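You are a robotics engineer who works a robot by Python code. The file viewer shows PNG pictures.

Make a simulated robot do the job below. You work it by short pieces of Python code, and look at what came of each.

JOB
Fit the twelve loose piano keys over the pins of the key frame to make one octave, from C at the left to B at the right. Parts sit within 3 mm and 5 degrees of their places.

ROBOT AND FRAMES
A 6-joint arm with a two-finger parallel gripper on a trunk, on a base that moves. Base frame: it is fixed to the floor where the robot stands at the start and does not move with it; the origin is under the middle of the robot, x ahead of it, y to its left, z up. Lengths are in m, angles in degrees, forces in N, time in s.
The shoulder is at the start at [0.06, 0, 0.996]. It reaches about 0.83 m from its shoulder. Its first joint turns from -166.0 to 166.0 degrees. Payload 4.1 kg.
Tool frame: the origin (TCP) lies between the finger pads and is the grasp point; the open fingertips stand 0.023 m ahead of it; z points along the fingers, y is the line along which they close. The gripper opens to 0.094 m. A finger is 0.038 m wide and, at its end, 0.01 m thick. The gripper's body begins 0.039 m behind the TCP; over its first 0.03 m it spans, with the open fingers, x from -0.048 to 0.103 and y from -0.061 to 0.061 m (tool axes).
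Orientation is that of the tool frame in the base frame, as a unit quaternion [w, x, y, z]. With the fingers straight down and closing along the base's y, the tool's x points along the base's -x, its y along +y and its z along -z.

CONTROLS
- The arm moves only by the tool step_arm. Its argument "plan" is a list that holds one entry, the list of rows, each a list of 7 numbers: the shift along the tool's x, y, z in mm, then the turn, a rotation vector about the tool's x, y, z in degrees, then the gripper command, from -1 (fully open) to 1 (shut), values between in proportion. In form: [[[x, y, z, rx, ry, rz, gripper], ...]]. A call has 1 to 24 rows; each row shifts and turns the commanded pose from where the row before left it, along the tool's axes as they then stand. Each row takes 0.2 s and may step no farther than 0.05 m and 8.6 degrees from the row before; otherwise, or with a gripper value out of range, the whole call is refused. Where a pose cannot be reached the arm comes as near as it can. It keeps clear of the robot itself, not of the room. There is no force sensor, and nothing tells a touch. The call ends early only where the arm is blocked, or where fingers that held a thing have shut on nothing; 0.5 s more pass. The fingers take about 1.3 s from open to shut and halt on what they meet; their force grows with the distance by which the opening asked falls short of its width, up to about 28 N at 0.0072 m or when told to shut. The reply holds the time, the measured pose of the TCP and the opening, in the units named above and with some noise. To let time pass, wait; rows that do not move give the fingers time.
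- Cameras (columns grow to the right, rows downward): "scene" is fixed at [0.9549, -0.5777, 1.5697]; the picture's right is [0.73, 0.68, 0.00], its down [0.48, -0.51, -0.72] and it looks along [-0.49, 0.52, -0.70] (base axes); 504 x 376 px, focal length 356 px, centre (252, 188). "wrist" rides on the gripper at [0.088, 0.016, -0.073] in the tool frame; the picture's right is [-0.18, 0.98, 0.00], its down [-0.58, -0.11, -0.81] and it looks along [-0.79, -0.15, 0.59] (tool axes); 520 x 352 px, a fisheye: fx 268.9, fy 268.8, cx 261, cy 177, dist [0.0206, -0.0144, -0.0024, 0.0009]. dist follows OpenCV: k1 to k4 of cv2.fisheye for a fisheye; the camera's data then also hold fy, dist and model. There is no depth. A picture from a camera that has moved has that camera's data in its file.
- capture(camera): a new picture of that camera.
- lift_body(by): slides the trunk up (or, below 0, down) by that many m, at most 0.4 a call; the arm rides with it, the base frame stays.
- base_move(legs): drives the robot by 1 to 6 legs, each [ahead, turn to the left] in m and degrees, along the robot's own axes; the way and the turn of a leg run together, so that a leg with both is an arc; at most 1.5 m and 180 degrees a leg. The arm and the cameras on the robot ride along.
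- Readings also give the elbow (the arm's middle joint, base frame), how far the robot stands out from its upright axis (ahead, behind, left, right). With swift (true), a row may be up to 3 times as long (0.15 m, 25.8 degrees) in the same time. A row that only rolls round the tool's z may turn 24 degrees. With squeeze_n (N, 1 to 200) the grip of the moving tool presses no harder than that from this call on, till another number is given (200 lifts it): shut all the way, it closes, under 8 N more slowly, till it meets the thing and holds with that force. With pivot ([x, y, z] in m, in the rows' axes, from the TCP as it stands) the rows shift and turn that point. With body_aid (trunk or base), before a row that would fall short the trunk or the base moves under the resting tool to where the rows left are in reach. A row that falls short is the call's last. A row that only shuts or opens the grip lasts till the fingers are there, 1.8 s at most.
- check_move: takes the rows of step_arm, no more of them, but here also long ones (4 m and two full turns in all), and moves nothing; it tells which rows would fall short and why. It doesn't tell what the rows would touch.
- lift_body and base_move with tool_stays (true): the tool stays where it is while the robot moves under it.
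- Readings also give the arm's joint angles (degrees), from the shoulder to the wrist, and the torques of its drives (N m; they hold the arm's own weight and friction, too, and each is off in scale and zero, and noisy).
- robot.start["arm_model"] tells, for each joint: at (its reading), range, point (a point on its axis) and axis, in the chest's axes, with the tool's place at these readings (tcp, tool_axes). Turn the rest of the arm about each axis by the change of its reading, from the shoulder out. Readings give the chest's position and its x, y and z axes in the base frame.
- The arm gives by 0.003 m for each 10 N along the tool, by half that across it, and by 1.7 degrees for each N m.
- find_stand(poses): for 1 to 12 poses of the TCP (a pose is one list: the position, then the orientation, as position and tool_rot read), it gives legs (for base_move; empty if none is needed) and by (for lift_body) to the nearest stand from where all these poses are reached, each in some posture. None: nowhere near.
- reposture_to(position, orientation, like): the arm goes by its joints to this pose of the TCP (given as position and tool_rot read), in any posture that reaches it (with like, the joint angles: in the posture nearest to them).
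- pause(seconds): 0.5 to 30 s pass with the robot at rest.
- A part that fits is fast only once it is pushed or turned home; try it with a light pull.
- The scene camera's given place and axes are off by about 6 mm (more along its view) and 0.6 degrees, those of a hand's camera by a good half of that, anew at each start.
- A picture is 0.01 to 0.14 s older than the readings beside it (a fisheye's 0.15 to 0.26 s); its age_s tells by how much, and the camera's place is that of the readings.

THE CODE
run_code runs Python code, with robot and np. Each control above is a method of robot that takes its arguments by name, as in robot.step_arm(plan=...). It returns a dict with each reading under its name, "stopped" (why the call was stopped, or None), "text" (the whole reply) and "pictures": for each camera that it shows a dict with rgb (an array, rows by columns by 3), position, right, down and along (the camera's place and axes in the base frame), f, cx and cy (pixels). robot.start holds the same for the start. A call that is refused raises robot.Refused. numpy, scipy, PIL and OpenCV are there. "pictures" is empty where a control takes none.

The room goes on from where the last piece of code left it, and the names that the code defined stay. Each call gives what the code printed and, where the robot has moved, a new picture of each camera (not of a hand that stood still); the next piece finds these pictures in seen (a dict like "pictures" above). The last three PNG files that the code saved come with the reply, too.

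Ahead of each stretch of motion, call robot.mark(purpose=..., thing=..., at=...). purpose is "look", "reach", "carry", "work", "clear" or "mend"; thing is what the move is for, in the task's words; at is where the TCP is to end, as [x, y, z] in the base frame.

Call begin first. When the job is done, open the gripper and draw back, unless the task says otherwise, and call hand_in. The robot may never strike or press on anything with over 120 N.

Request:
begin()

```text
The code runs in /workdir/runs/start0.
time_s: 0.0
position: [0.2238, -0.2179, 1.106]
tool_rot: [0.0, 0.0, 1.0, 0.0]
finger_gap: 0.094
joint angles: [53.0, -18.6, 0.0, 118.2, 0.0, 80.4, -53.0]
joint torques: [0.31, -3.57, 0.46, -7.06, -0.12, -0.04, -0.17]
elbow: [0.0189, 0.0492, 1.3048]
trunk travel left (down, up): [-0.426, 0.164]
robot x, y, heading: [0.0, 0.001, -0.1]
stands out: [0.276, 0.255, 0.276, 0.279]
chest position: [0.0007, -0.0009, 0.9955]
chest axes: [[1.0, 0.0, 0.0], [0.0, 1.0, 0.0], [0.0, 0.0, 1.0]]
at 0 s; pictures: scene, wrist
```

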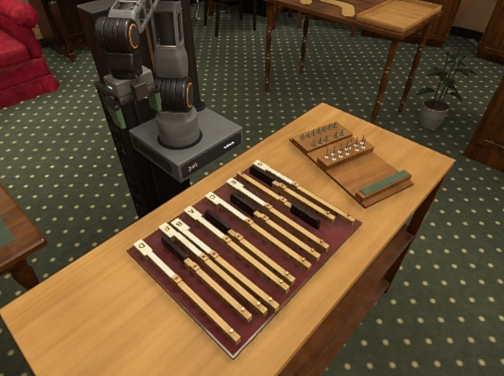

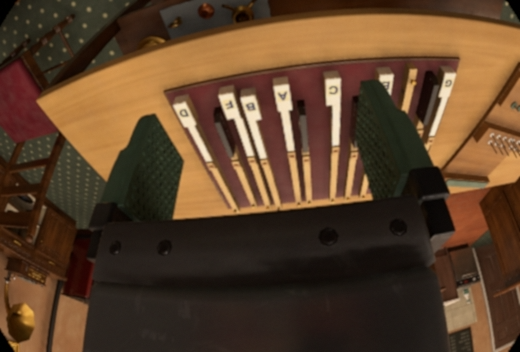

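```python
import cv2, json
from PIL import Image
s=robot.start
for k,v in s.items():
    if k not in('pictures',): print(k, v)
for c,p in s['pictures'].items():
    print(c,{k:(v if k!='rgb' else v.shape) for k,v in p.items()})
def up(img,box,k,name):
    x0,y0,x1,y1=box
    Image.fromarray(cv2.resize(img[y0:y1,x0:x1],None,fx=k,fy=k,interpolation=cv2.INTER_CUBIC)).save(name)
sc=s['pictures']['scene']['rgb']
up(sc,(115,150,375,365),5,'a.png')
up(sc,(275,105,425,220),8,'b.png')
up(s['pictures']['wrist']['rgb'],(140,30,520,230),4,'c.png')
```

```text
stopped None
text time_s: 0.0
position: [0.2238, -0.2179, 1.106]
tool_rot: [0.0, 0.0, 1.0, 0.0]
finger_gap: 0.094
joint angles: [53.0, -18.6, 0.0, 118.2, 0.0, 80.4, -53.0]
joint torques: [0.31, -3.57, 0.46, -7.06, -0.12, -0.04, -0.17]
elbow: [0.0189, 0.0492, 1.3048]
trunk travel left (down, up): [-0.426, 0.164]
robot x, y, heading: [0.0, 0.001, -0.1]
stands out: [0.276, 0.255, 0.276, 0.279]
chest position: [0.0007, -0.0009, 0.9955]
chest axes: [[1.0, 0.0, 0.0], [0.0, 1.0, 0.0], [0.0, 0.0, 1.0]]
time_s 0.0
position [0.2238, -0.2179, 1.106]
tool_rot [0.0, 0.0, 1.0, 0.0]
finger_gap 0.094
joint angles [53.0, -18.6, 0.0, 118.2, 0.0, 80.4, -53.0]
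joint torques [0.31, -3.57, 0.46, -7.06, -0.12, -0.04, -0.17]
elbow [0.0189, 0.0492, 1.3048]
trunk travel left (down, up) [-0.426, 0.164]
robot x, y, heading [0.0, 0.001, -0.1]
stands out [0.276, 0.255, 0.276, 0.279]
chest position [0.0007, -0.0009, 0.9955]
chest axes [[1.0, 0.0, 0.0], [0.0, 1.0, 0.0], [0.0, 0.0, 1.0]]
arm_model {'at': [53.04, -18.62, 0.0, 118.22, 0.0, 80.4, -53.04], 'range': [[-164.0, 164.0], [-84.0, 118.0], [0.0, 0.0], [2.0, 147.0], [-164.0, 164.0], [-115.0, 115.0], [-172.0, 172.0]], 'point': [[0.06, 0.0, -0.1608], [0.06, 0.0, 0.0001], [0.0421, 0.0239, 0.0888], [0.0208, 0.0522, 0.3075], [0.0883, -0.0376, 0.3252], [0.2241, -0.2181, 0.287], [0.2241, -0.2181, 0.217]], 'axis': [[0.0, 0.0, -1.0], [0.7991, 0.6012, 0.0], [0.0, 0.0, 0.0], [0.7991, 0.6012, 0.0], [0.5928, -0.7879, -0.1669], [0.7991, 0.6012, -0.0001], [-0.0001, 0.0, -1.0]], 'slides': [False, False, False, False, False, False, False], 'tcp': [0.2241, -0.2181, 0.11], 'tool_axes': [[-1.0, -0.0001, 0.0001], [-0.0001, 1.0, 0.0], [-0.0001, 0.0, -1.0]]}
scene {'position': array([ 0.9549, -0.5777,  1.5697]), 'right': array([0.7306, 0.6828, 0.    ]), 'down': array([ 0.4769, -0.5103, -0.7157]), 'along': array([-0.4886,  0.5229, -0.6984]), 'f': 356.5, 'cx': 252.0, 'cy': 188.0, 'age_s': 0.076, 'rgb': (376, 504, 3)}
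wrist {'position': array([ 0.1356, -0.2023,  1.1776]), 'right': array([ 1.853e-01,  9.827e-01, -4.000e-04]), 'down': array([ 0.5814, -0.1093,  0.8062]), 'along': array([ 0.7922, -0.1496, -0.5916]), 'f': 268.9, 'cx': 261.0, 'cy': 177.0, 'fy': 268.8, 'dist': array([ 0.0206, -0.0144, -0.0024,  0.0009]), 'model': 'fisheye', 'age_s': 0.228, 'rgb': (352, 520, 3)}
at 0 s; pictures: a.png, b.png, c.png
```

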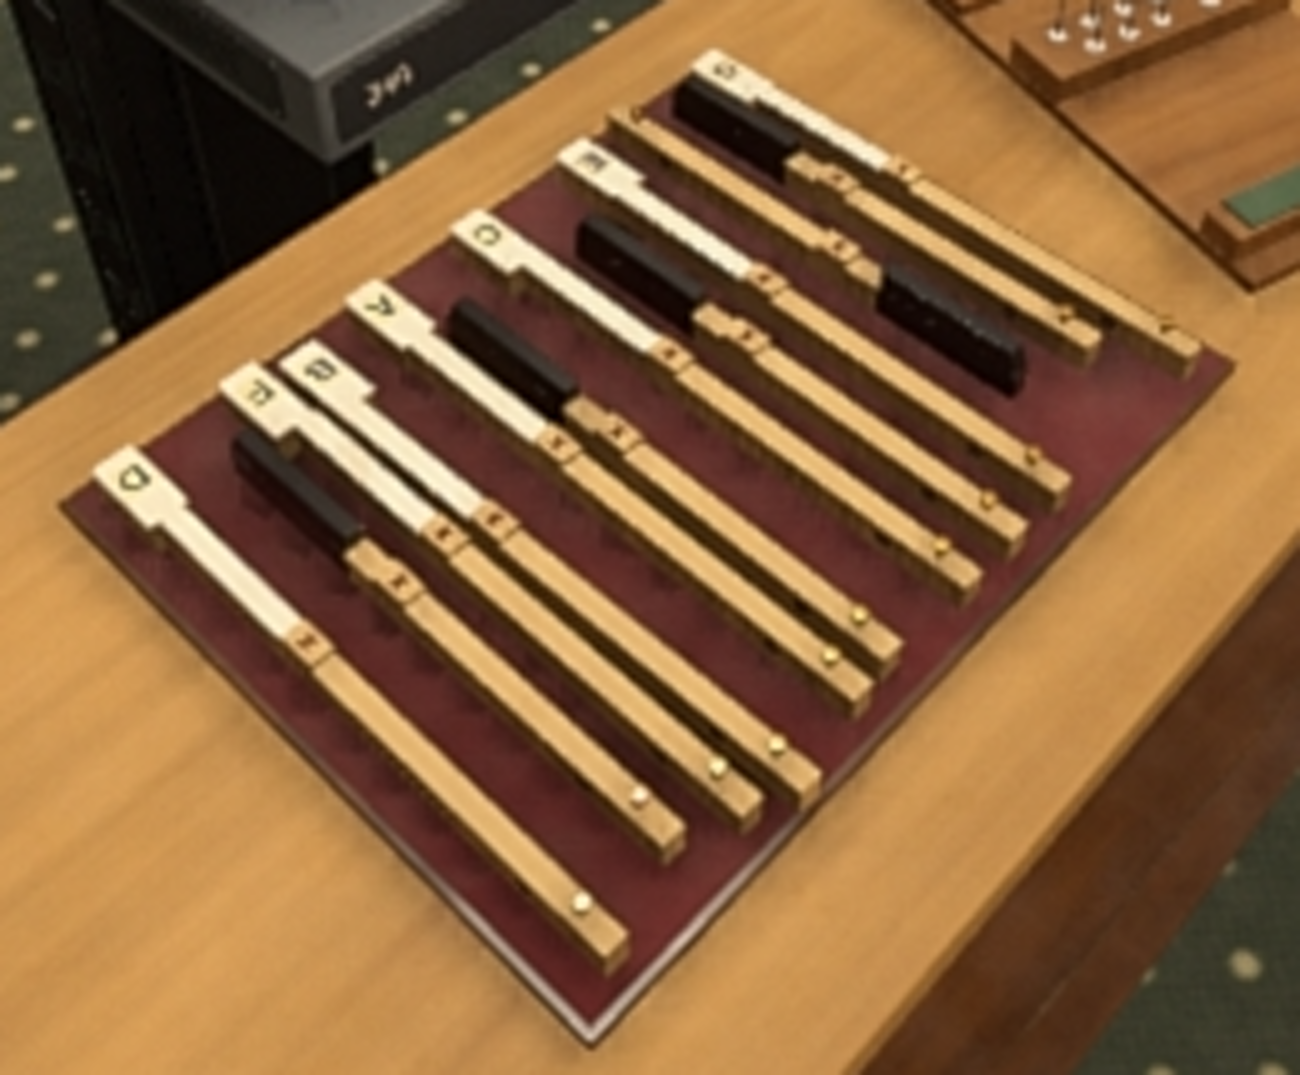

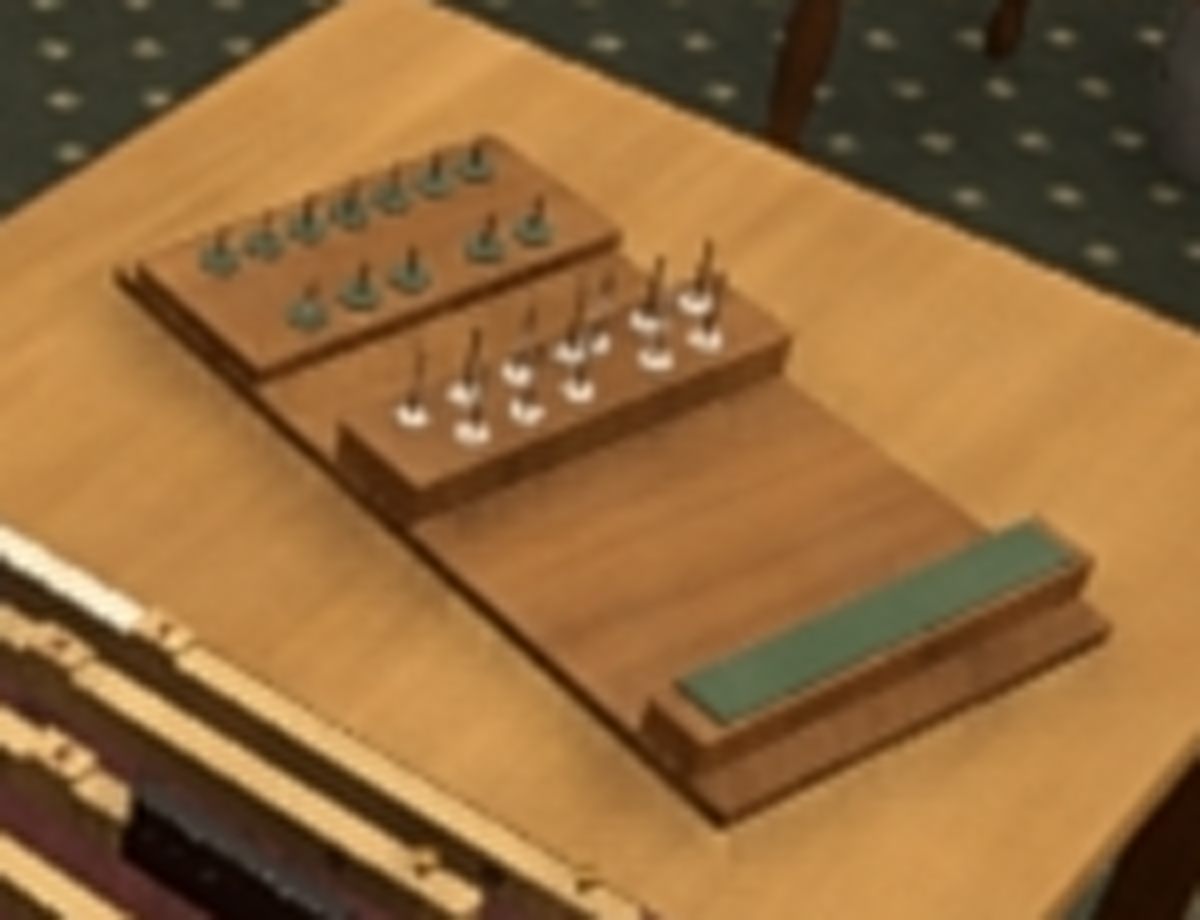

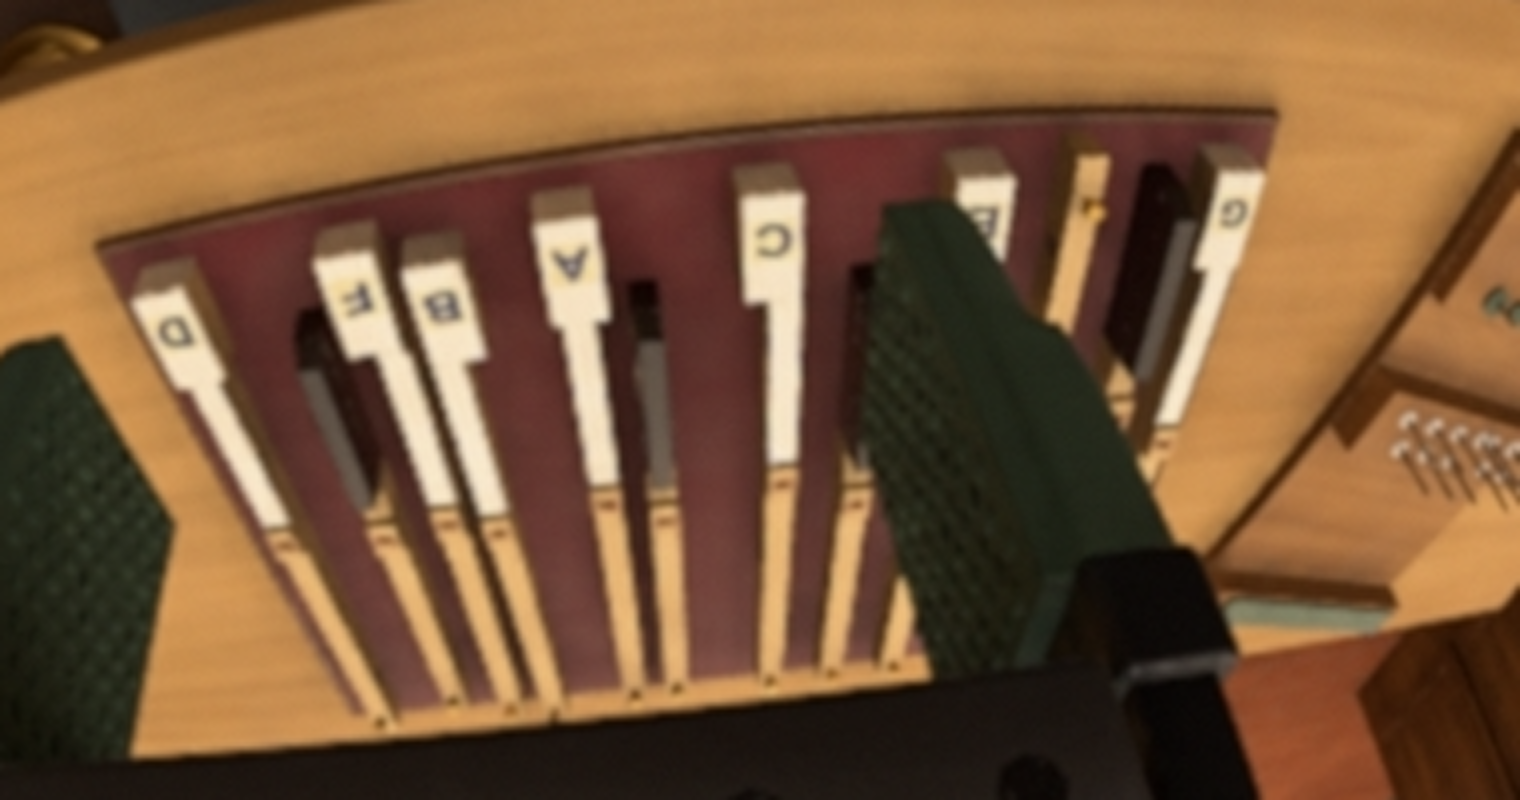

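```python
from scipy.spatial.transform import Rotation as Rot
from scipy.optimize import least_squares
import time
def cap(cam,n=6):
    ps=[robot.capture(camera=cam)['pictures'][cam] for _ in range(n)]
    p=dict(ps[-1]); p['rgb']=np.mean([q['rgb'].astype(np.float32) for q in ps],0)
    for k in('position','right','down','along'): p[k]=np.mean([q[k] for q in ps],0)
    p['all']=ps
    return p
def Rc(p): return np.stack([p['right'],p['down'],p['along']],1)
def proj(p,X):
    X=np.asarray(X,float); q=(X-p['position'])@Rc(p)
    if p.get('model')=='fisheye':
        r=np.hypot(q[...,0],q[...,1]); th=np.arctan2(r,q[...,2]); k=p['dist']
        td=th*(1+k[0]*th**2+k[1]*th**4+k[2]*th**6+k[3]*th**8); s=td/np.maximum(r,1e-12)
        return np.stack([p['cx']+p['f']*s*q[...,0],p['cy']+p['fy']*s*q[...,1]],-1)
    return np.stack([p['cx']+p['f']*q[...,0]/q[...,2],p['cy']+p['f']*q[...,1]/q[...,2]],-1)
def ray(p,uv):
    uv=np.asarray(uv,float)
    x=(uv[...,0]-p['cx'])/p['f']; y=(uv[...,1]-p['cy'])/p.get('fy',p['f'])
    if p.get('model')=='fisheye':
        td=np.hypot(x,y); th=td.copy(); k=p['dist']
        for _ in range(20): th=td/(1+k[0]*th**2+k[1]*th**4+k[2]*th**6+k[3]*th**8)
        s=np.sin(th)/np.maximum(td,1e-12); d=np.stack([x*s,y*s,np.cos(th)],-1)
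    else:
        d=np.stack([x,y,np.ones_like(x)],-1); d/=np.linalg.norm(d,axis=-1,keepdims=True)
    return d@Rc(p).T
def onz(p,uv,z):
    d=ray(p,uv); t=(z-p['position'][2])/d[...,2]; return p['position']+d*t[...,None]
def tri(obs):
    A=np.zeros((3,3));b=np.zeros(3)
    for p,uv in obs:
        d=ray(p,uv); M=np.eye(3)-np.outer(d,d); A+=M; b+=M@p['position']
    X=np.linalg.solve(A,b); return X,[np.round(proj(p,X)-uv,1) for p,uv in obs]
def up(img,box,k,name=None,gamma=1):
    x0,y0,x1,y1=box
    a=cv2.resize(np.asarray(img[y0:y1,x0:x1],np.float32),None,fx=k,fy=k,interpolation=cv2.INTER_CUBIC)
    a=(255*np.clip(a/255,0,1)**gamma).astype(np.uint8)
    if name: Image.fromarray(a).save(name)
    return a
def un(box,k,xy): return np.array([box[0]+(xy[0]+.5)/k-.5, box[1]+(xy[1]+.5)/k-.5])
t=time.time()
S0=cap('scene',12); W0=cap('wrist',12)
print(time.time()-t, np.std([q['rgb'].astype(float) for q in S0['all']],0).mean(), np.std([q['rgb'].astype(float) for q in W0['all']],0).mean())
print(np.std([q['position'] for q in W0['all']],0))
ba=(115,150);bc=(140,30)
for n,a,c in [('mat1',(58,503),(97,247)),('D',(133,481),(176,332)),('F',(260,394),(357,300)),('B',(320,371),(443,308)),('A',(381,305),(571,265)),('C',(486,235),(772,240)),('G',(724,70),(1233,213)),('Dslot',(307,643),(285,545)),('Cslot',(671,355),(782,484)),('Aslot',(557,443),(607,504))]:
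    print(n,tri([(S0,un(ba,5,a)),(W0,un(bc,4,c))]))
up(S0['rgb'],(275,105,425,220),8,'b.png');
print(robot.capture(camera='scene')['text'])
```

```text
9.280080795288086 0.7156665818680976 3.256606747278683
[2.77555756e-17 0.00000000e+00 0.00000000e+00]
mat1 (array([ 0.35007696, -0.40385351,  0.82066128]), [array([-0.9,  0.1]), array([1.2, 0.2])])
D (array([ 0.38486948, -0.37626731,  0.84392832]), [array([-0.8,  0.2]), array([1.2, 0.2])])
F (array([ 0.38616821, -0.29882038,  0.84353553]), [array([-0.8,  0.3]), array([1.3, 0.3])])
B (array([ 0.39692362, -0.26710011,  0.84333035]), [array([-0.6,  0.2]), array([1. , 0.3])])
A (array([ 0.3846999 , -0.21480453,  0.84363329]), [array([-0.5,  0.3]), array([1. , 0.3])])
C (array([ 0.38542792, -0.1374299 ,  0.84128861]), [array([-0.3,  0.2]), array([0.6, 0.3])])
G (array([0.38523963, 0.06669548, 0.83918942]), [array([ 0.1, -0.2]), array([-0.4, -0.1])])
Dslot (array([ 0.52386663, -0.37535243,  0.84710976]), [array([-0.7,  0.3]), array([0.9, 0.2])])
Cslot (array([ 0.52593441, -0.13213781,  0.84405024]), [array([-0.2,  0.2]), array([0.4, 0.2])])
Aslot (array([ 0.52458414, -0.21574798,  0.84563366]), [array([-0.5,  0.3]), array([0.8, 0.3])])
taken
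at 0 s; pictures: b.png
```

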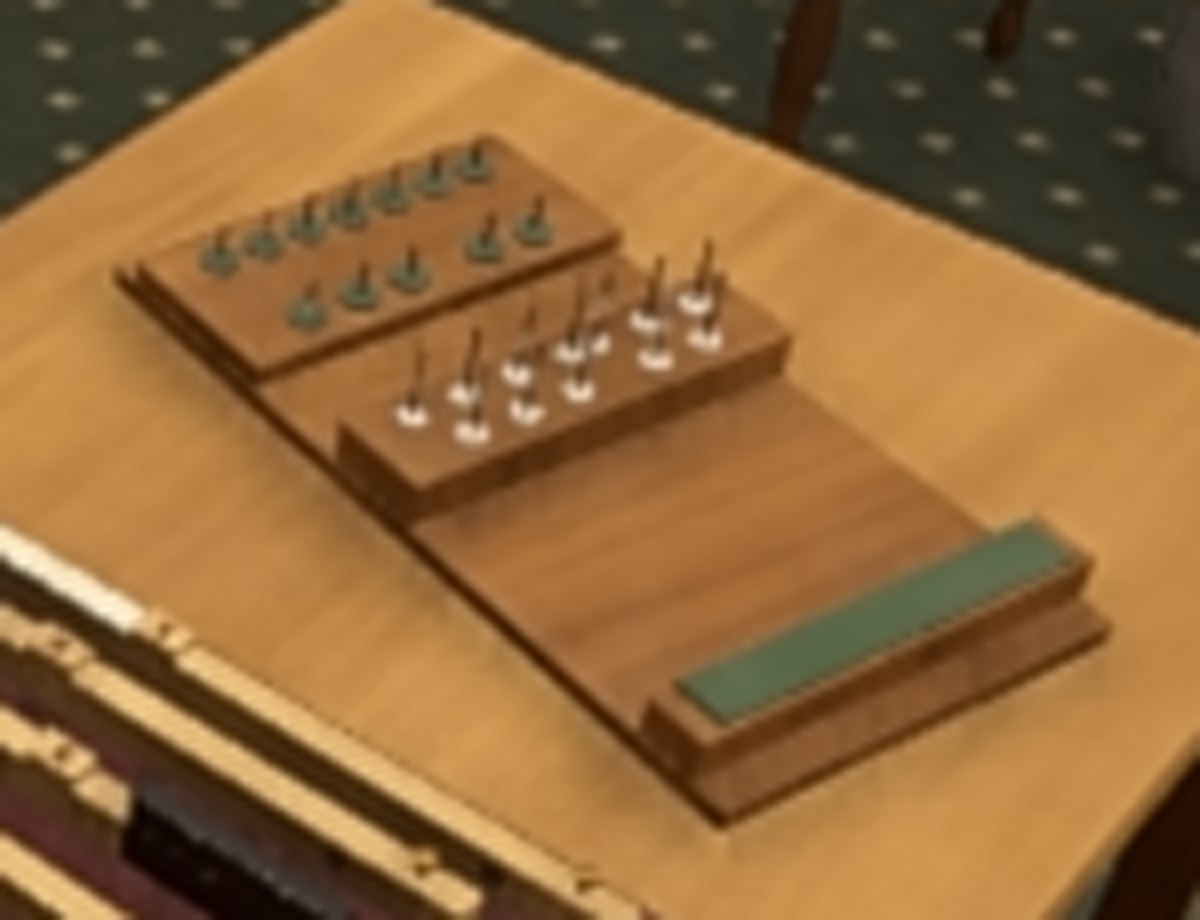

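```python
def ortho(p,z,x0,x1,y0,y1,res=0.0005,name=None,grid=0.02,gamma=1,T=None):
    # view as player: up = +x, left = +y
    xs=np.arange(x1,x0,-res); ys=np.arange(y1,y0,-res)
    X,Y=np.meshgrid(xs,ys,indexing='ij'); P=np.stack([X,Y,np.full_like(X,z)],-1)
    if T is not None: P=P@T[:3,:3].T+T[:3,3]
    uv=proj(p,P).astype(np.float32)
    a=cv2.remap(np.asarray(p['rgb'],np.float32),uv[...,0],uv[...,1],cv2.INTER_CUBIC)
    a=np.ascontiguousarray((255*np.clip(a/255,0,1)**gamma).astype(np.uint8))
    if grid:
        for x in np.arange(np.ceil(x0/grid)*grid,x1,grid):
            r=int(round((x1-x)/res)); cv2.line(a,(0,r),(8,r),(0,255,255),1); cv2.putText(a,'%.0f'%(x*1000),(9,r+4),0,0.35,(0,255,255))
            for y in np.arange(np.ceil(y0/grid)*grid,y1,grid): cv2.circle(a,(int(round((y1-y)/res)),r),1,(0,255,255),-1)
        for y in np.arange(np.ceil(y0/grid)*grid,y1,grid):
            c=int(round((y1-y)/res)); cv2.line(a,(c,0),(c,8),(0,255,255),1); cv2.putText(a,'%.0f'%(y*1000),(c-12,20),0,0.35,(0,255,255))
    if name: Image.fromarray(a).save(name)
    return a
ortho(S0,0.843,0.33,0.78,-0.43,0.12,0.0004,'a.png');
ortho(W0,0.843,0.33,0.78,-0.43,0.12,0.0004,'b.png');
ortho(S0,0.835,0.28,0.80,0.08,0.48,0.0004,'c.png');
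```

```text
at 0 s; pictures: a.png, b.png, c.png
```

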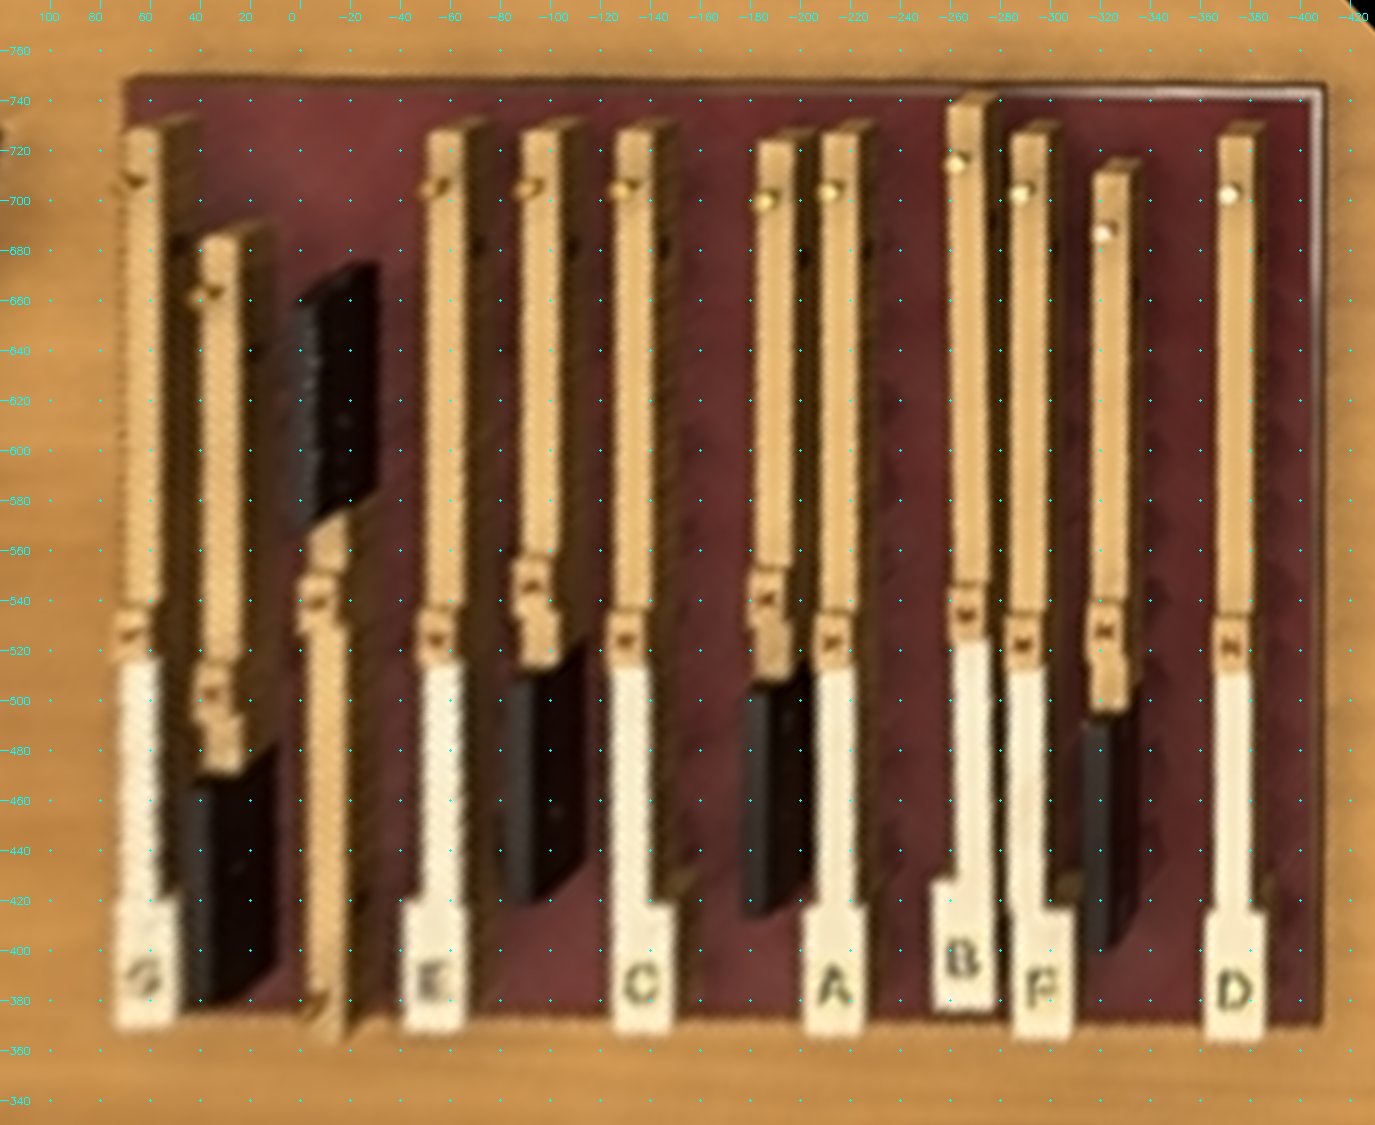

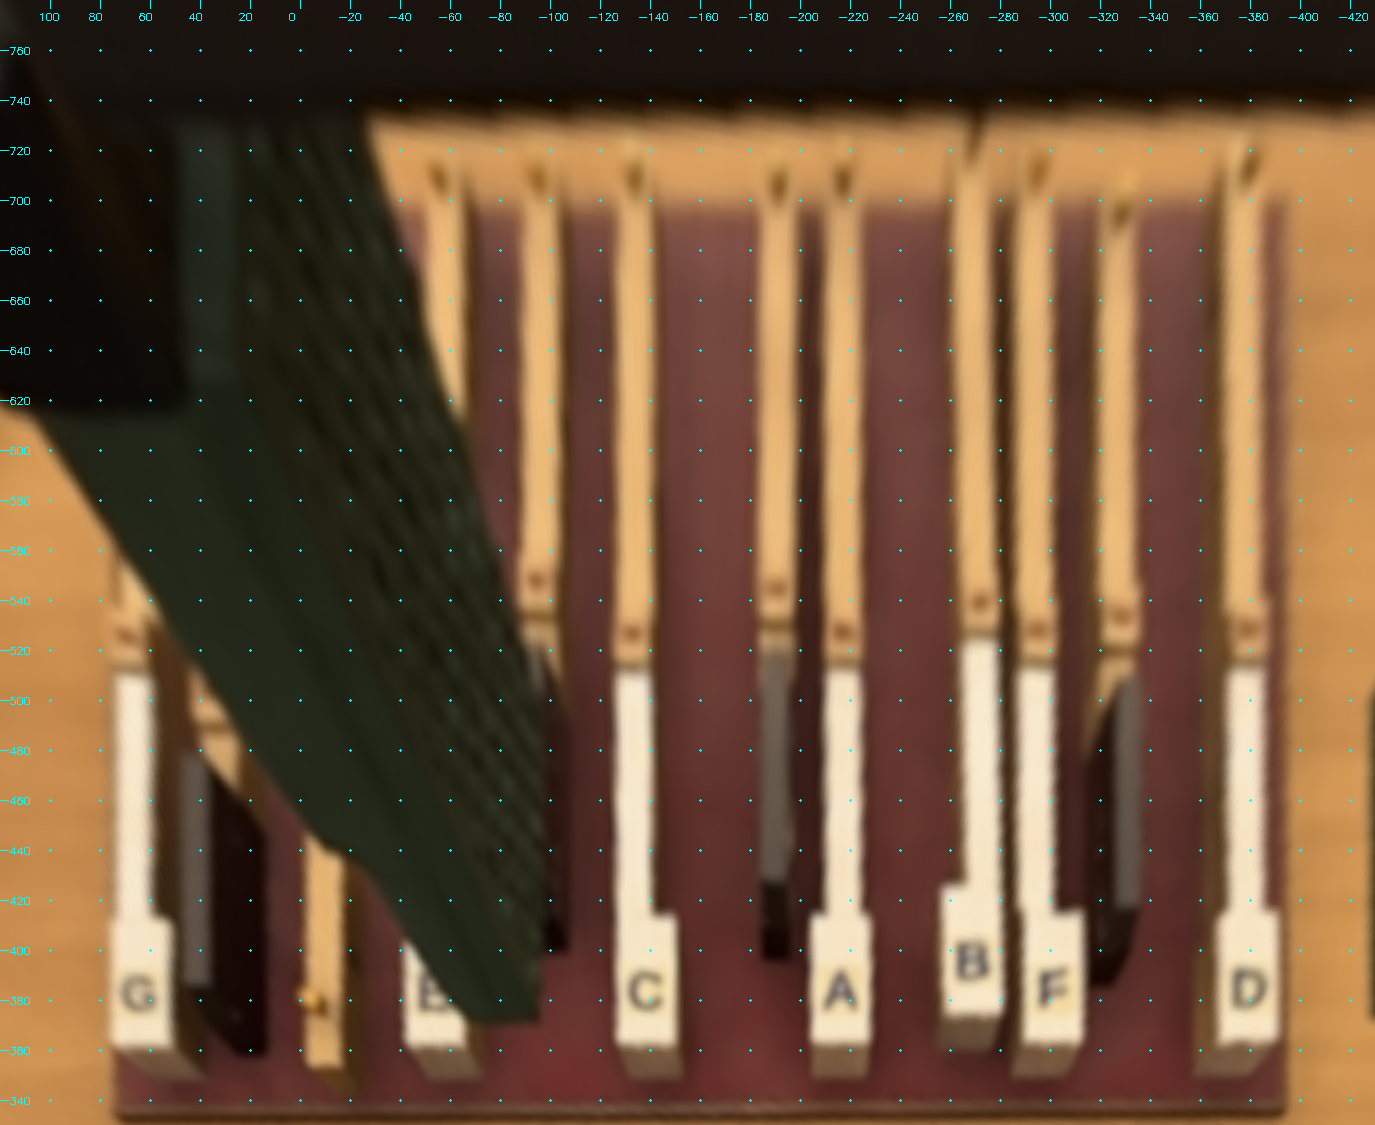

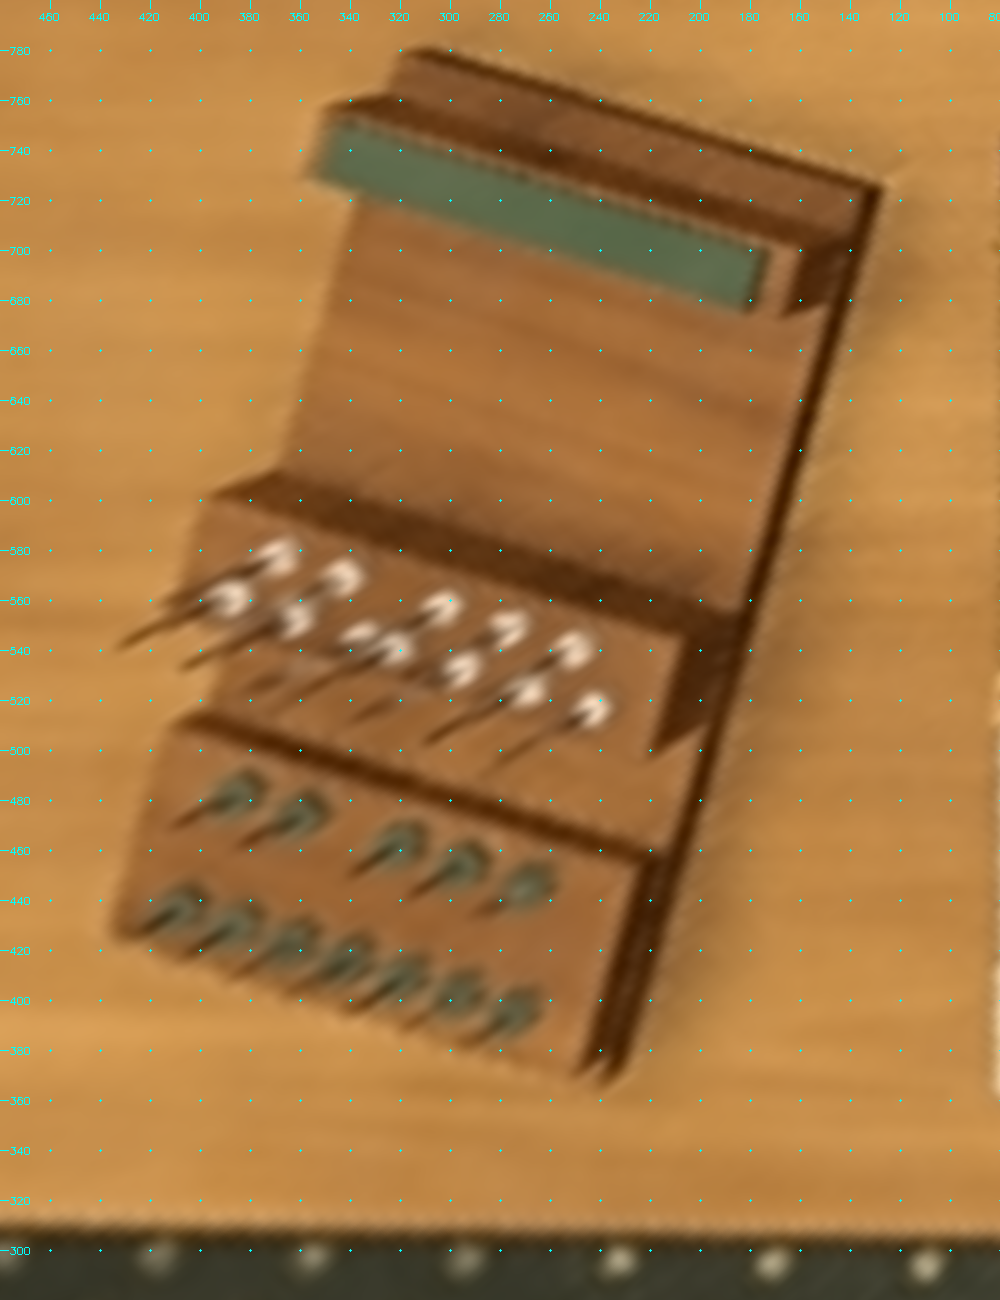

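```python
def q2R(q): return Rot.from_quat([q[1],q[2],q[3],q[0]]).as_matrix()
R0=np.diag([-1.,1,-1])
def Rdown(yaw,pitch=0,roll=0):
    # yaw of key's front->back axis; pitch>0: back end down (about +y)
    return Rot.from_euler('ZYX',[yaw,pitch,roll],degrees=True).as_matrix()@R0
def ypr(R): return Rot.from_matrix(R@R0).as_euler('ZYX',degrees=True)
def g_of(gap): return float(np.clip(1-2*gap/0.094,-1,1))
class C: pass
cur=C(); cur.p=np.array([0.224,-0.218,1.1057]); cur.R=R0.copy(); cur.g=-1.
def rows_from(poses,p=None,R=None):
    p=cur.p if p is None else p; R=cur.R if R is None else R; rows=[]
    for (p2,R2,g) in poses:
        d=R.T@(np.asarray(p2)-p)*1000; rv=Rot.from_matrix(R.T@R2).as_rotvec(degrees=True)
        rows.append([float(x) for x in(*d,*rv,g)]); p,R=np.asarray(p2),R2
    return rows
for tgt,yaw in [((0.565,0.378,0.88),-16),((0.565,0.378,0.93),-16),((0.58,0.374,0.93),-16),((0.599,0.368,0.93),-16),((0.54,-0.376,0.855),0),((0.62,-0.012,0.868),0)]:
    r=robot.check_move(plan=[rows_from([((0.53,-0.13,0.95),R0,0),(tgt,Rdown(yaw),0)])]); print(tgt,r['text'])
up(W0['rgb'],(0,0,520,352),3,'a.png',gamma=0.6);
```

```text
(0.565, 0.378, 0.88) every row is in reach
(0.565, 0.378, 0.93) every row is in reach
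(0.58, 0.374, 0.93) every row is in reach
(0.599, 0.368, 0.93) would fall short: row 2 (row 2: the arm is stretched; short by 0.011 m and 0.0 degrees; the last pose is in reach with the trunk moved by 0.1 m; with body_aid the robot looks for a place from which the rows are in reach)
(0.54, -0.376, 0.855) every row is in reach
(0.62, -0.012, 0.868) every row is in reach
at 0 s; pictures: scene, wrist, a.png
```

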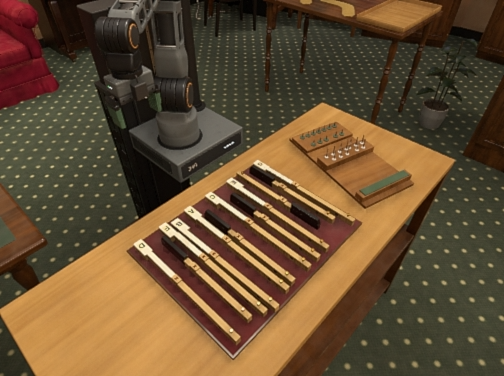

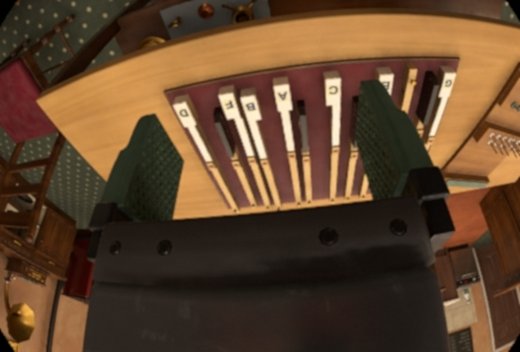

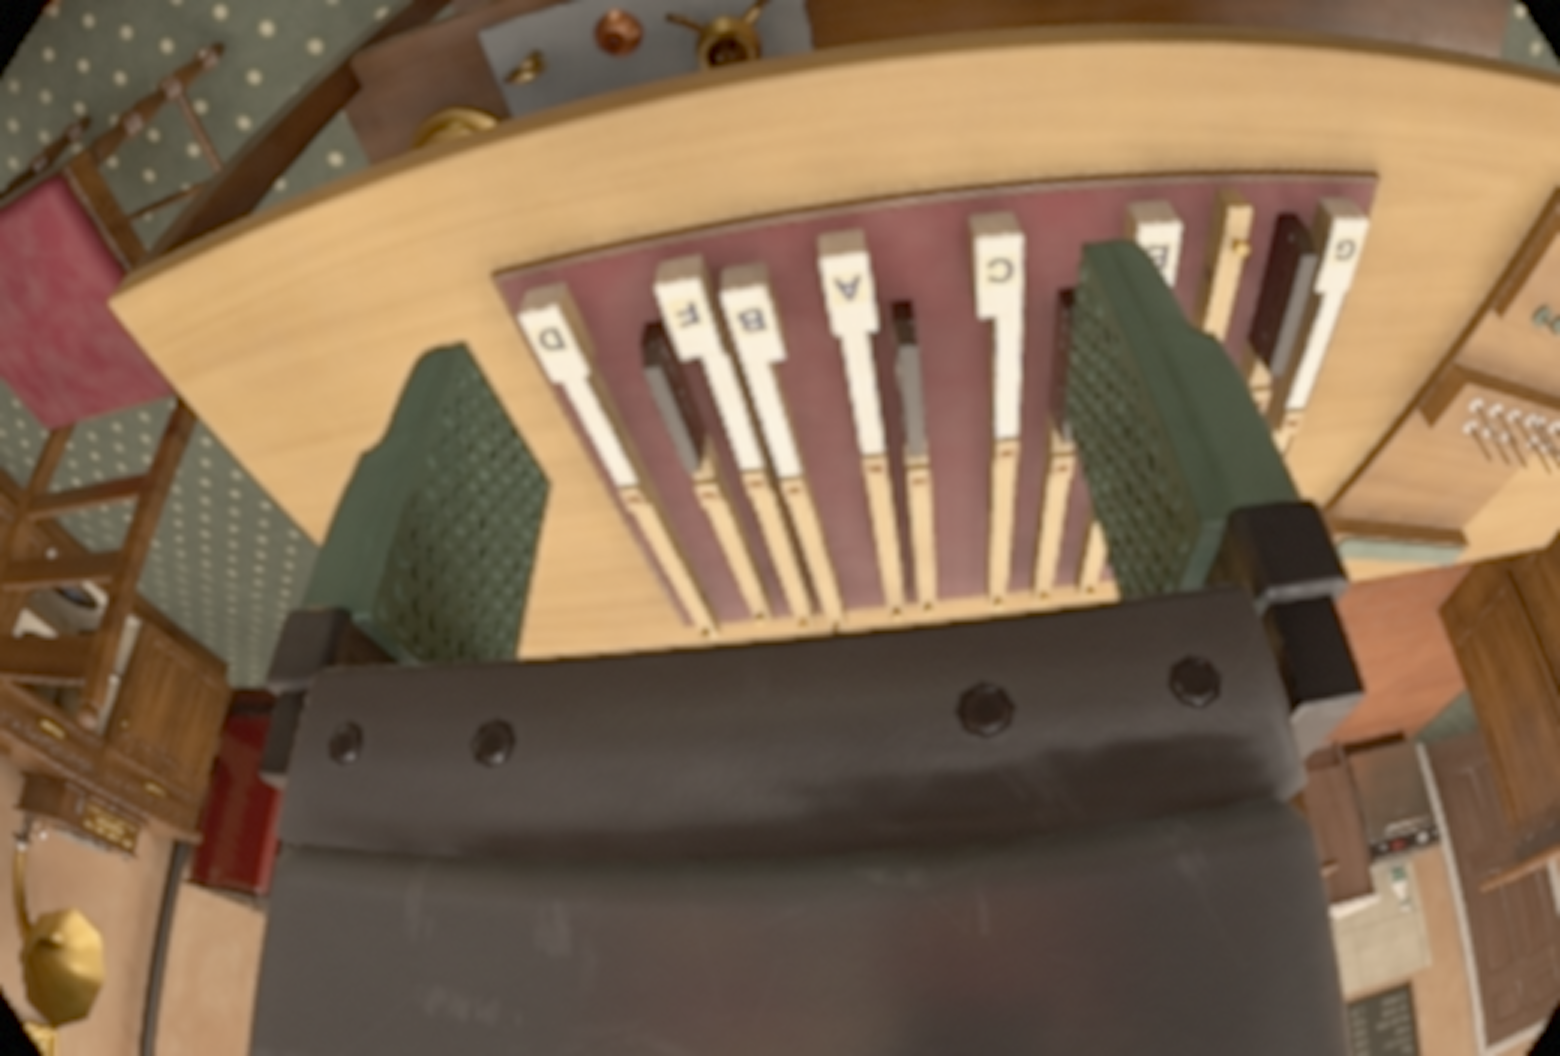

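```python
from scipy.interpolate import PchipInterpolator
LOG=[]; PICS={'W0':W0}
W0['cmd']=(cur.p.copy(),cur.R.copy()); W0['rd']=robot.start
def send(poses,**kw):
    r=None
    for i in range(0,len(poses),24):
        ch=poses[i:i+24]
        r=robot.step_arm(plan=[rows_from(ch)],**kw)
        cur.p,cur.R,cur.g=np.array(ch[-1][0],float),ch[-1][1],ch[-1][2]
        cur.r=r; LOG.append((cur.p.copy(),cur.R.copy(),{k:v for k,v in r.items() if k!='pictures'}))
        if r['stopped']: print('STOPPED',r['stopped']); break
    print('t',r['time_s'],'cmd',np.round(cur.p*1000,1),np.round(ypr(cur.R),2),'err',np.round((np.array(r['position'])-cur.p)*1000,1),np.round(ypr(q2R(r['tool_rot']))-ypr(cur.R),2),'gap',r['finger_gap'],'tq',r['joint torques'])
    return r
def path(wps,g=None,vmax=0.04,amax=7.0,n=None):
    # wps: list of (p,(yaw,pitch,roll)); smooth curve through them, eased
    a0=ypr(cur.R); P=[cur.p]+[np.array(w[0],float) for w in wps]; A=[a0]+[np.array(w[1],float) for w in wps]
    while A[1][0]-A[0][0]>180.01: A[0][0]+=360
    while A[1][0]-A[0][0]<-180.01: A[0][0]-=360
    P=np.array(P);A=np.array(A)
    c=np.maximum(np.linalg.norm(np.diff(P,axis=0),axis=1)/vmax,np.linalg.norm(np.diff(A,axis=0),axis=1)/amax)+1e-6
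    s=np.r_[0,np.cumsum(c)]
    if n is None: n=max(1,int(np.ceil(s[-1]*1.3)))
    u=np.arange(1,n+1)/n; e=0.23
    f=np.where(u<e,u*u/(2*e),np.where(u>1-e,1-e-(1-u)**2/(2*e),u-e/2))/(1-e)
    Pp=PchipInterpolator(s,P)(f*s[-1]); Aa=PchipInterpolator(s,A)(f*s[-1])
    g=cur.g if g is None else g
    return [(Pp[i],Rdown(*Aa[i]),g) for i in range(n)]
def go(p,a,gap=None,**kw):
    return send(path([(p,a)],None if gap is None else g_of(gap),**kw))
def wr(name,n=5):
    p=cap('wrist',n); p['cmd']=(cur.p.copy(),cur.R.copy()); p['rd']={k:v for k,v in cur.r.items() if k!='pictures'}; PICS[name]=p
    print(name,'cam in cmd tool',np.round(cur.R.T@(p['position']-cur.p)*1000,2),np.round(Rot.from_matrix((cur.R.T@Rc(p))@(R0.T@Rc(W0)).T).as_rotvec(degrees=True),3),'sd',np.std([q['position'] for q in p['all']],0).max())
    del p['all']
    return p
robot.mark(purpose='reach',thing='C key',at=[0.526,-0.133,0.855])
r=go((0.40,-0.168,1.03),(0,0,0)); print(r['text'], r['pictures'].keys()); W1=wr('W1')
r=go((0.46,-0.148,0.97),(0,0,0),gap=0.06); print(r['text']); W2=wr('W2')
up(W1['rgb'],(0,0,520,240),3,'a.png');up(W2['rgb'],(0,0,520,240),3,'b.png');
```

```text
t 1.9 cmd [ 400. -168. 1030.] [0. 0. 0.] err [-1.6  0.5 -0.8] [0.   0.11 0.  ] gap 0.094 tq [0.79, -7.92, 0.31, -7.04, 0.0, -0.19, -0.18]
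time_s: 1.9
position: [0.3984, -0.1675, 1.0292]
tool_rot: [-0.001, 0.0, 1.0, 0.0]
finger_gap: 0.094
joint angles: [26.4, 3.4, 0.0, 109.7, -0.1, 66.9, -26.3]
joint torques: [0.79, -7.92, 0.31, -7.04, 0.0, -0.19, -0.18]
elbow: [0.1058, -0.025, 1.3054]
joints allow a turn about the tool's z of: [190.0, -140.0]
trunk travel left (down, up): [-0.426, 0.164]
robot x, y, heading: [0.0, 0.001, -0.1]
stands out: [0.45, 0.255, 0.276, 0.268]
chest position: [0.0006, -0.0008, 0.9955]
chest axes: [[1.0, 0.0, 0.0001], [0.0, 1.0, -0.0001], [-0.0001, 0.0001, 1.0]] dict_keys([])
W1 cam in cmd tool [ 88.3  16.6 -72.2] [-0.008  0.078 -0.139] sd 0.0
t 3.0 cmd [ 460. -148.  970.] [0. 0. 0.] err [-0.1  0.9  2.2] [-0.11  0.23 -0.11] gap 0.0598 tq [0.58, -11.18, 0.24, -6.37, 0.03, -0.18, -0.14]
time_s: 3.0
position: [0.4599, -0.1471, 0.9722]
tool_rot: [-0.002, 0.001, 1.0, -0.001]
finger_gap: 0.0598
joint angles: [20.3, 15.3, 0.0, 105.2, -0.1, 59.7, -20.2]
joint torques: [0.58, -11.18, 0.24, -6.37, 0.03, -0.18, -0.14]
elbow: [0.1692, -0.0405, 1.2877]
joints allow a turn about the tool's z of: [190.0, -150.0]
trunk travel left (down, up): [-0.426, 0.164]
robot x, y, heading: [0.0, 0.001, -0.1]
stands out: [0.51, 0.255, 0.276, 0.268]
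chest position: [0.0005, -0.0009, 0.9955]
chest axes: [[1.0, 0.0, 0.0002], [0.0, 1.0, 0.0], [-0.0002, 0.0, 1.0]]
W2 cam in cmd tool [ 88.6  16.5 -73.9] [-0.     0.205 -0.213] sd 0.0
at 3 s; pictures: scene, wrist, a.png, b.png
```

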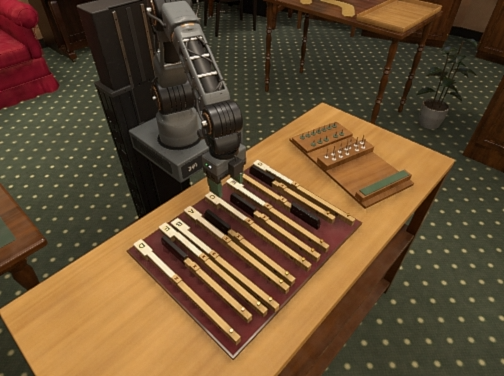

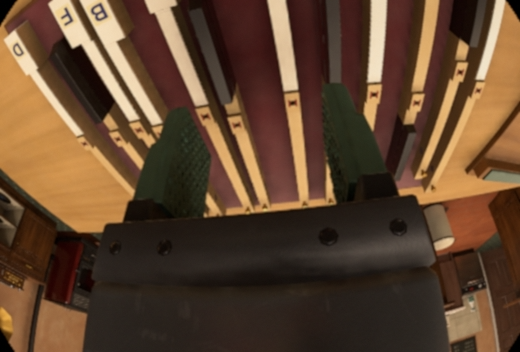

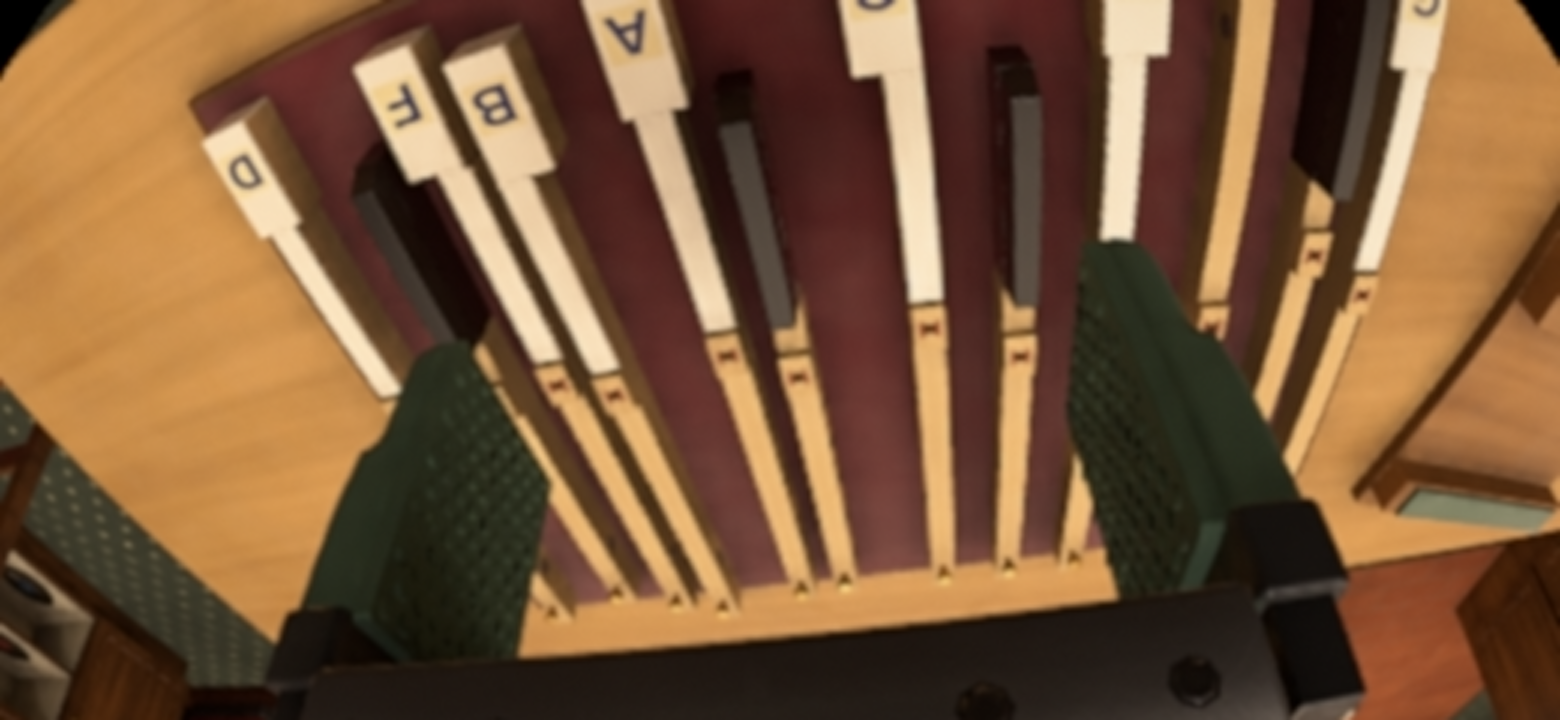

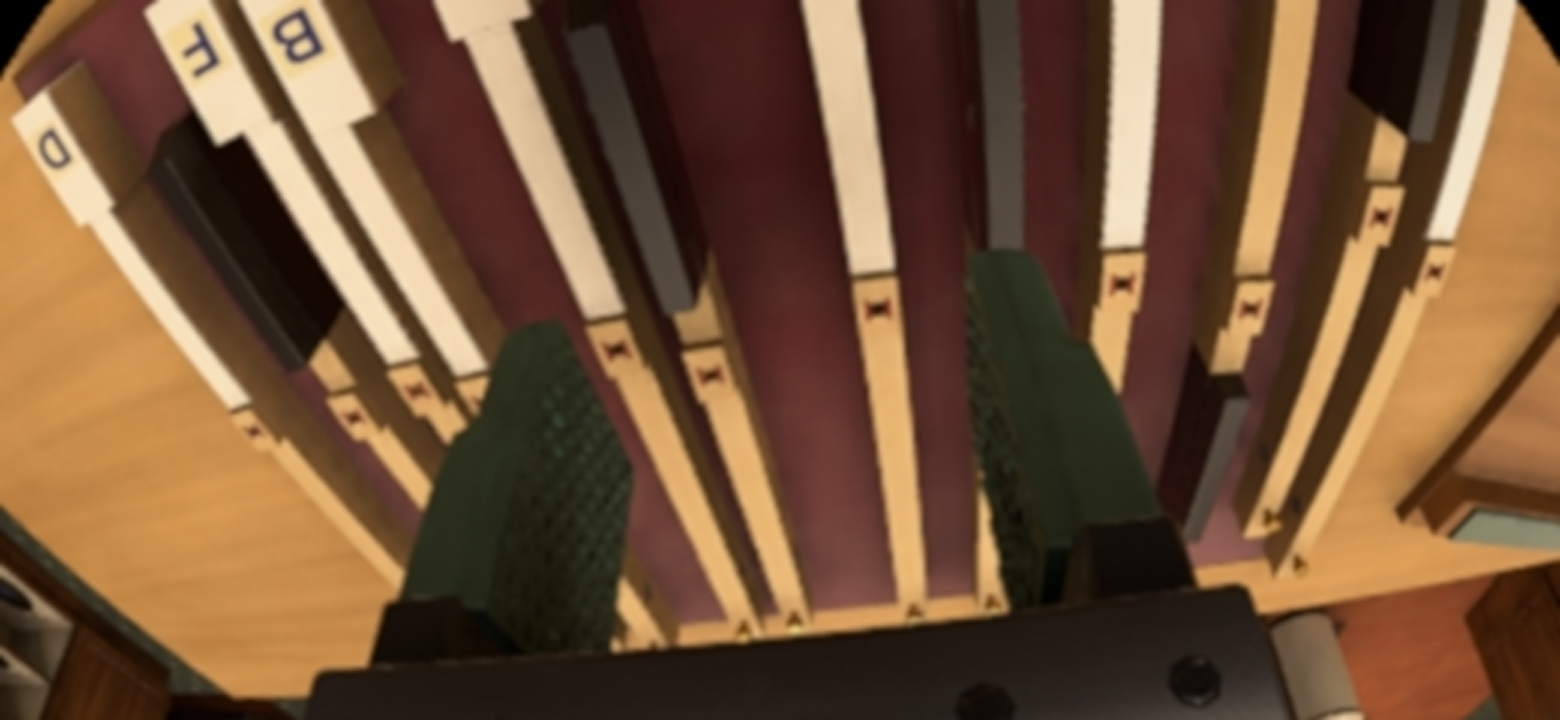

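```python
Rm0=Rot.from_matrix([R0.T@Rc(w) for w in(W0,W1,W2)]).mean().as_matrix(); tm0=np.array([0.0883,0.0162,-0.0728])
print(Rm0.T)
def withpose(p,pos,R):
    q=dict(p); q['position']=pos; q['right'],q['down'],q['along']=R[:,0],R[:,1],R[:,2]; return q
def cmdcam(p,Rm=None,tm=None):
    Rm=Rm0 if Rm is None else Rm; tm=tm0 if tm is None else tm
    P,R=p['cmd']; return withpose(p,P+R@tm,R@Rm)
def dark_centroid(p,uv,rad):
    g=p['rgb'][...,1]; uv=np.array(uv,float)
    for _ in range(6):
        d=np.linspace(-rad,rad,31); U,V=np.meshgrid(uv[0]+d,uv[1]+d)
        a=cv2.remap(g,U.astype(np.float32),V.astype(np.float32),cv2.INTER_CUBIC); m=(U-uv[0])**2+(V-uv[1])**2<rad**2
        w=np.clip(a[m].min()+0.65*(a[m].max()-a[m].min())-a,0,None)*m
        uv=np.array([(w*U).sum(),(w*V).sum()])/w.sum()
    return uv
H={'G':[(1163,443),(1362,295),(1434,271)],'k1':[None,(1313,255),(1380,216)],'k2':[None,None,(1251,308)],'E':[None,None,(1122,284)],'k3':[(853,503),(1019,356),None],'C':[(782,484),(929,328),(877,309)],
'k4':[(665,521),(797,377),(709,375)],'A':[(607,504),(727,355),(617,350)],'B':[(499,533),(614,395),None],'F':[(448,524),(556,385),(416,391)],'k5':[(383,540),None,(351,417)],'D':[(285,545),None,(253,430)]}
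for k,v in H.items():
    obs=[]
    for w,b,kk,xy,rad in zip((W0,W1,W2),(bc,(0,0),(0,0)),(4,3,3),v,(2.2,3.2,4)):
        if xy: obs.append((cmdcam(w),un(b,kk,xy)))
    if len(obs)>1:
        X,e=tri(obs); print(k,np.round(X*1000,1),e)
ortho(cmdcam(W1),0.843,0.33,0.78,-0.43,0.12,0.0004,'a.png');
ortho(cmdcam(W2),0.843,0.33,0.78,-0.43,0.12,0.0004,'b.png');
```

```text
[[-1.83270831e-01  9.83062246e-01  6.50950392e-04]
 [-5.82974524e-01 -1.08149857e-01 -8.05260400e-01]
 [-7.91550697e-01 -1.47960230e-01  5.92920959e-01]]
G [531.6  77.1 837.7] [array([0.5, 0.5]), array([-0.5, -0.6]), array([-0.4, -0.1])]
k1 [505.9  40.1 841.6] [array([-0.1, -0.2]), array([0.2, 0.3])]
k3 [565.4 -89.6 827.1] [array([ 0.1, -0. ]), array([-0.1,  0. ])]
C [ 532.8 -131.2  838.2] [array([-0.4,  0.4]), array([-0. , -0.5]), array([ 0.8, -0.2])]
k4 [ 547.5 -189.8  841.8] [array([-0.4,  0.7]), array([ 0.3, -0.8]), array([ 0.5, -0.3])]
A [ 530.1 -216.9  841.6] [array([-0.4,  0.7]), array([ 0.3, -0.5]), array([ 0.4, -0.7])]
B [ 540.9 -271.5  842.8] [array([-0.4,  0.7]), array([ 0.5, -1. ])]
F [ 528.2 -294.6  844.4] [array([-0.4,  0.9]), array([ 0.6, -0.8]), array([ 0. , -0.6])]
k5 [ 532.8 -327.9  844.8] [array([-0.1,  0.5]), array([ 0.2, -0.8])]
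D [ 526.6 -377.3  845.5] [array([-0.1,  0.5]), array([ 0.2, -0.9])]
at 3 s; pictures: a.png, b.png
```

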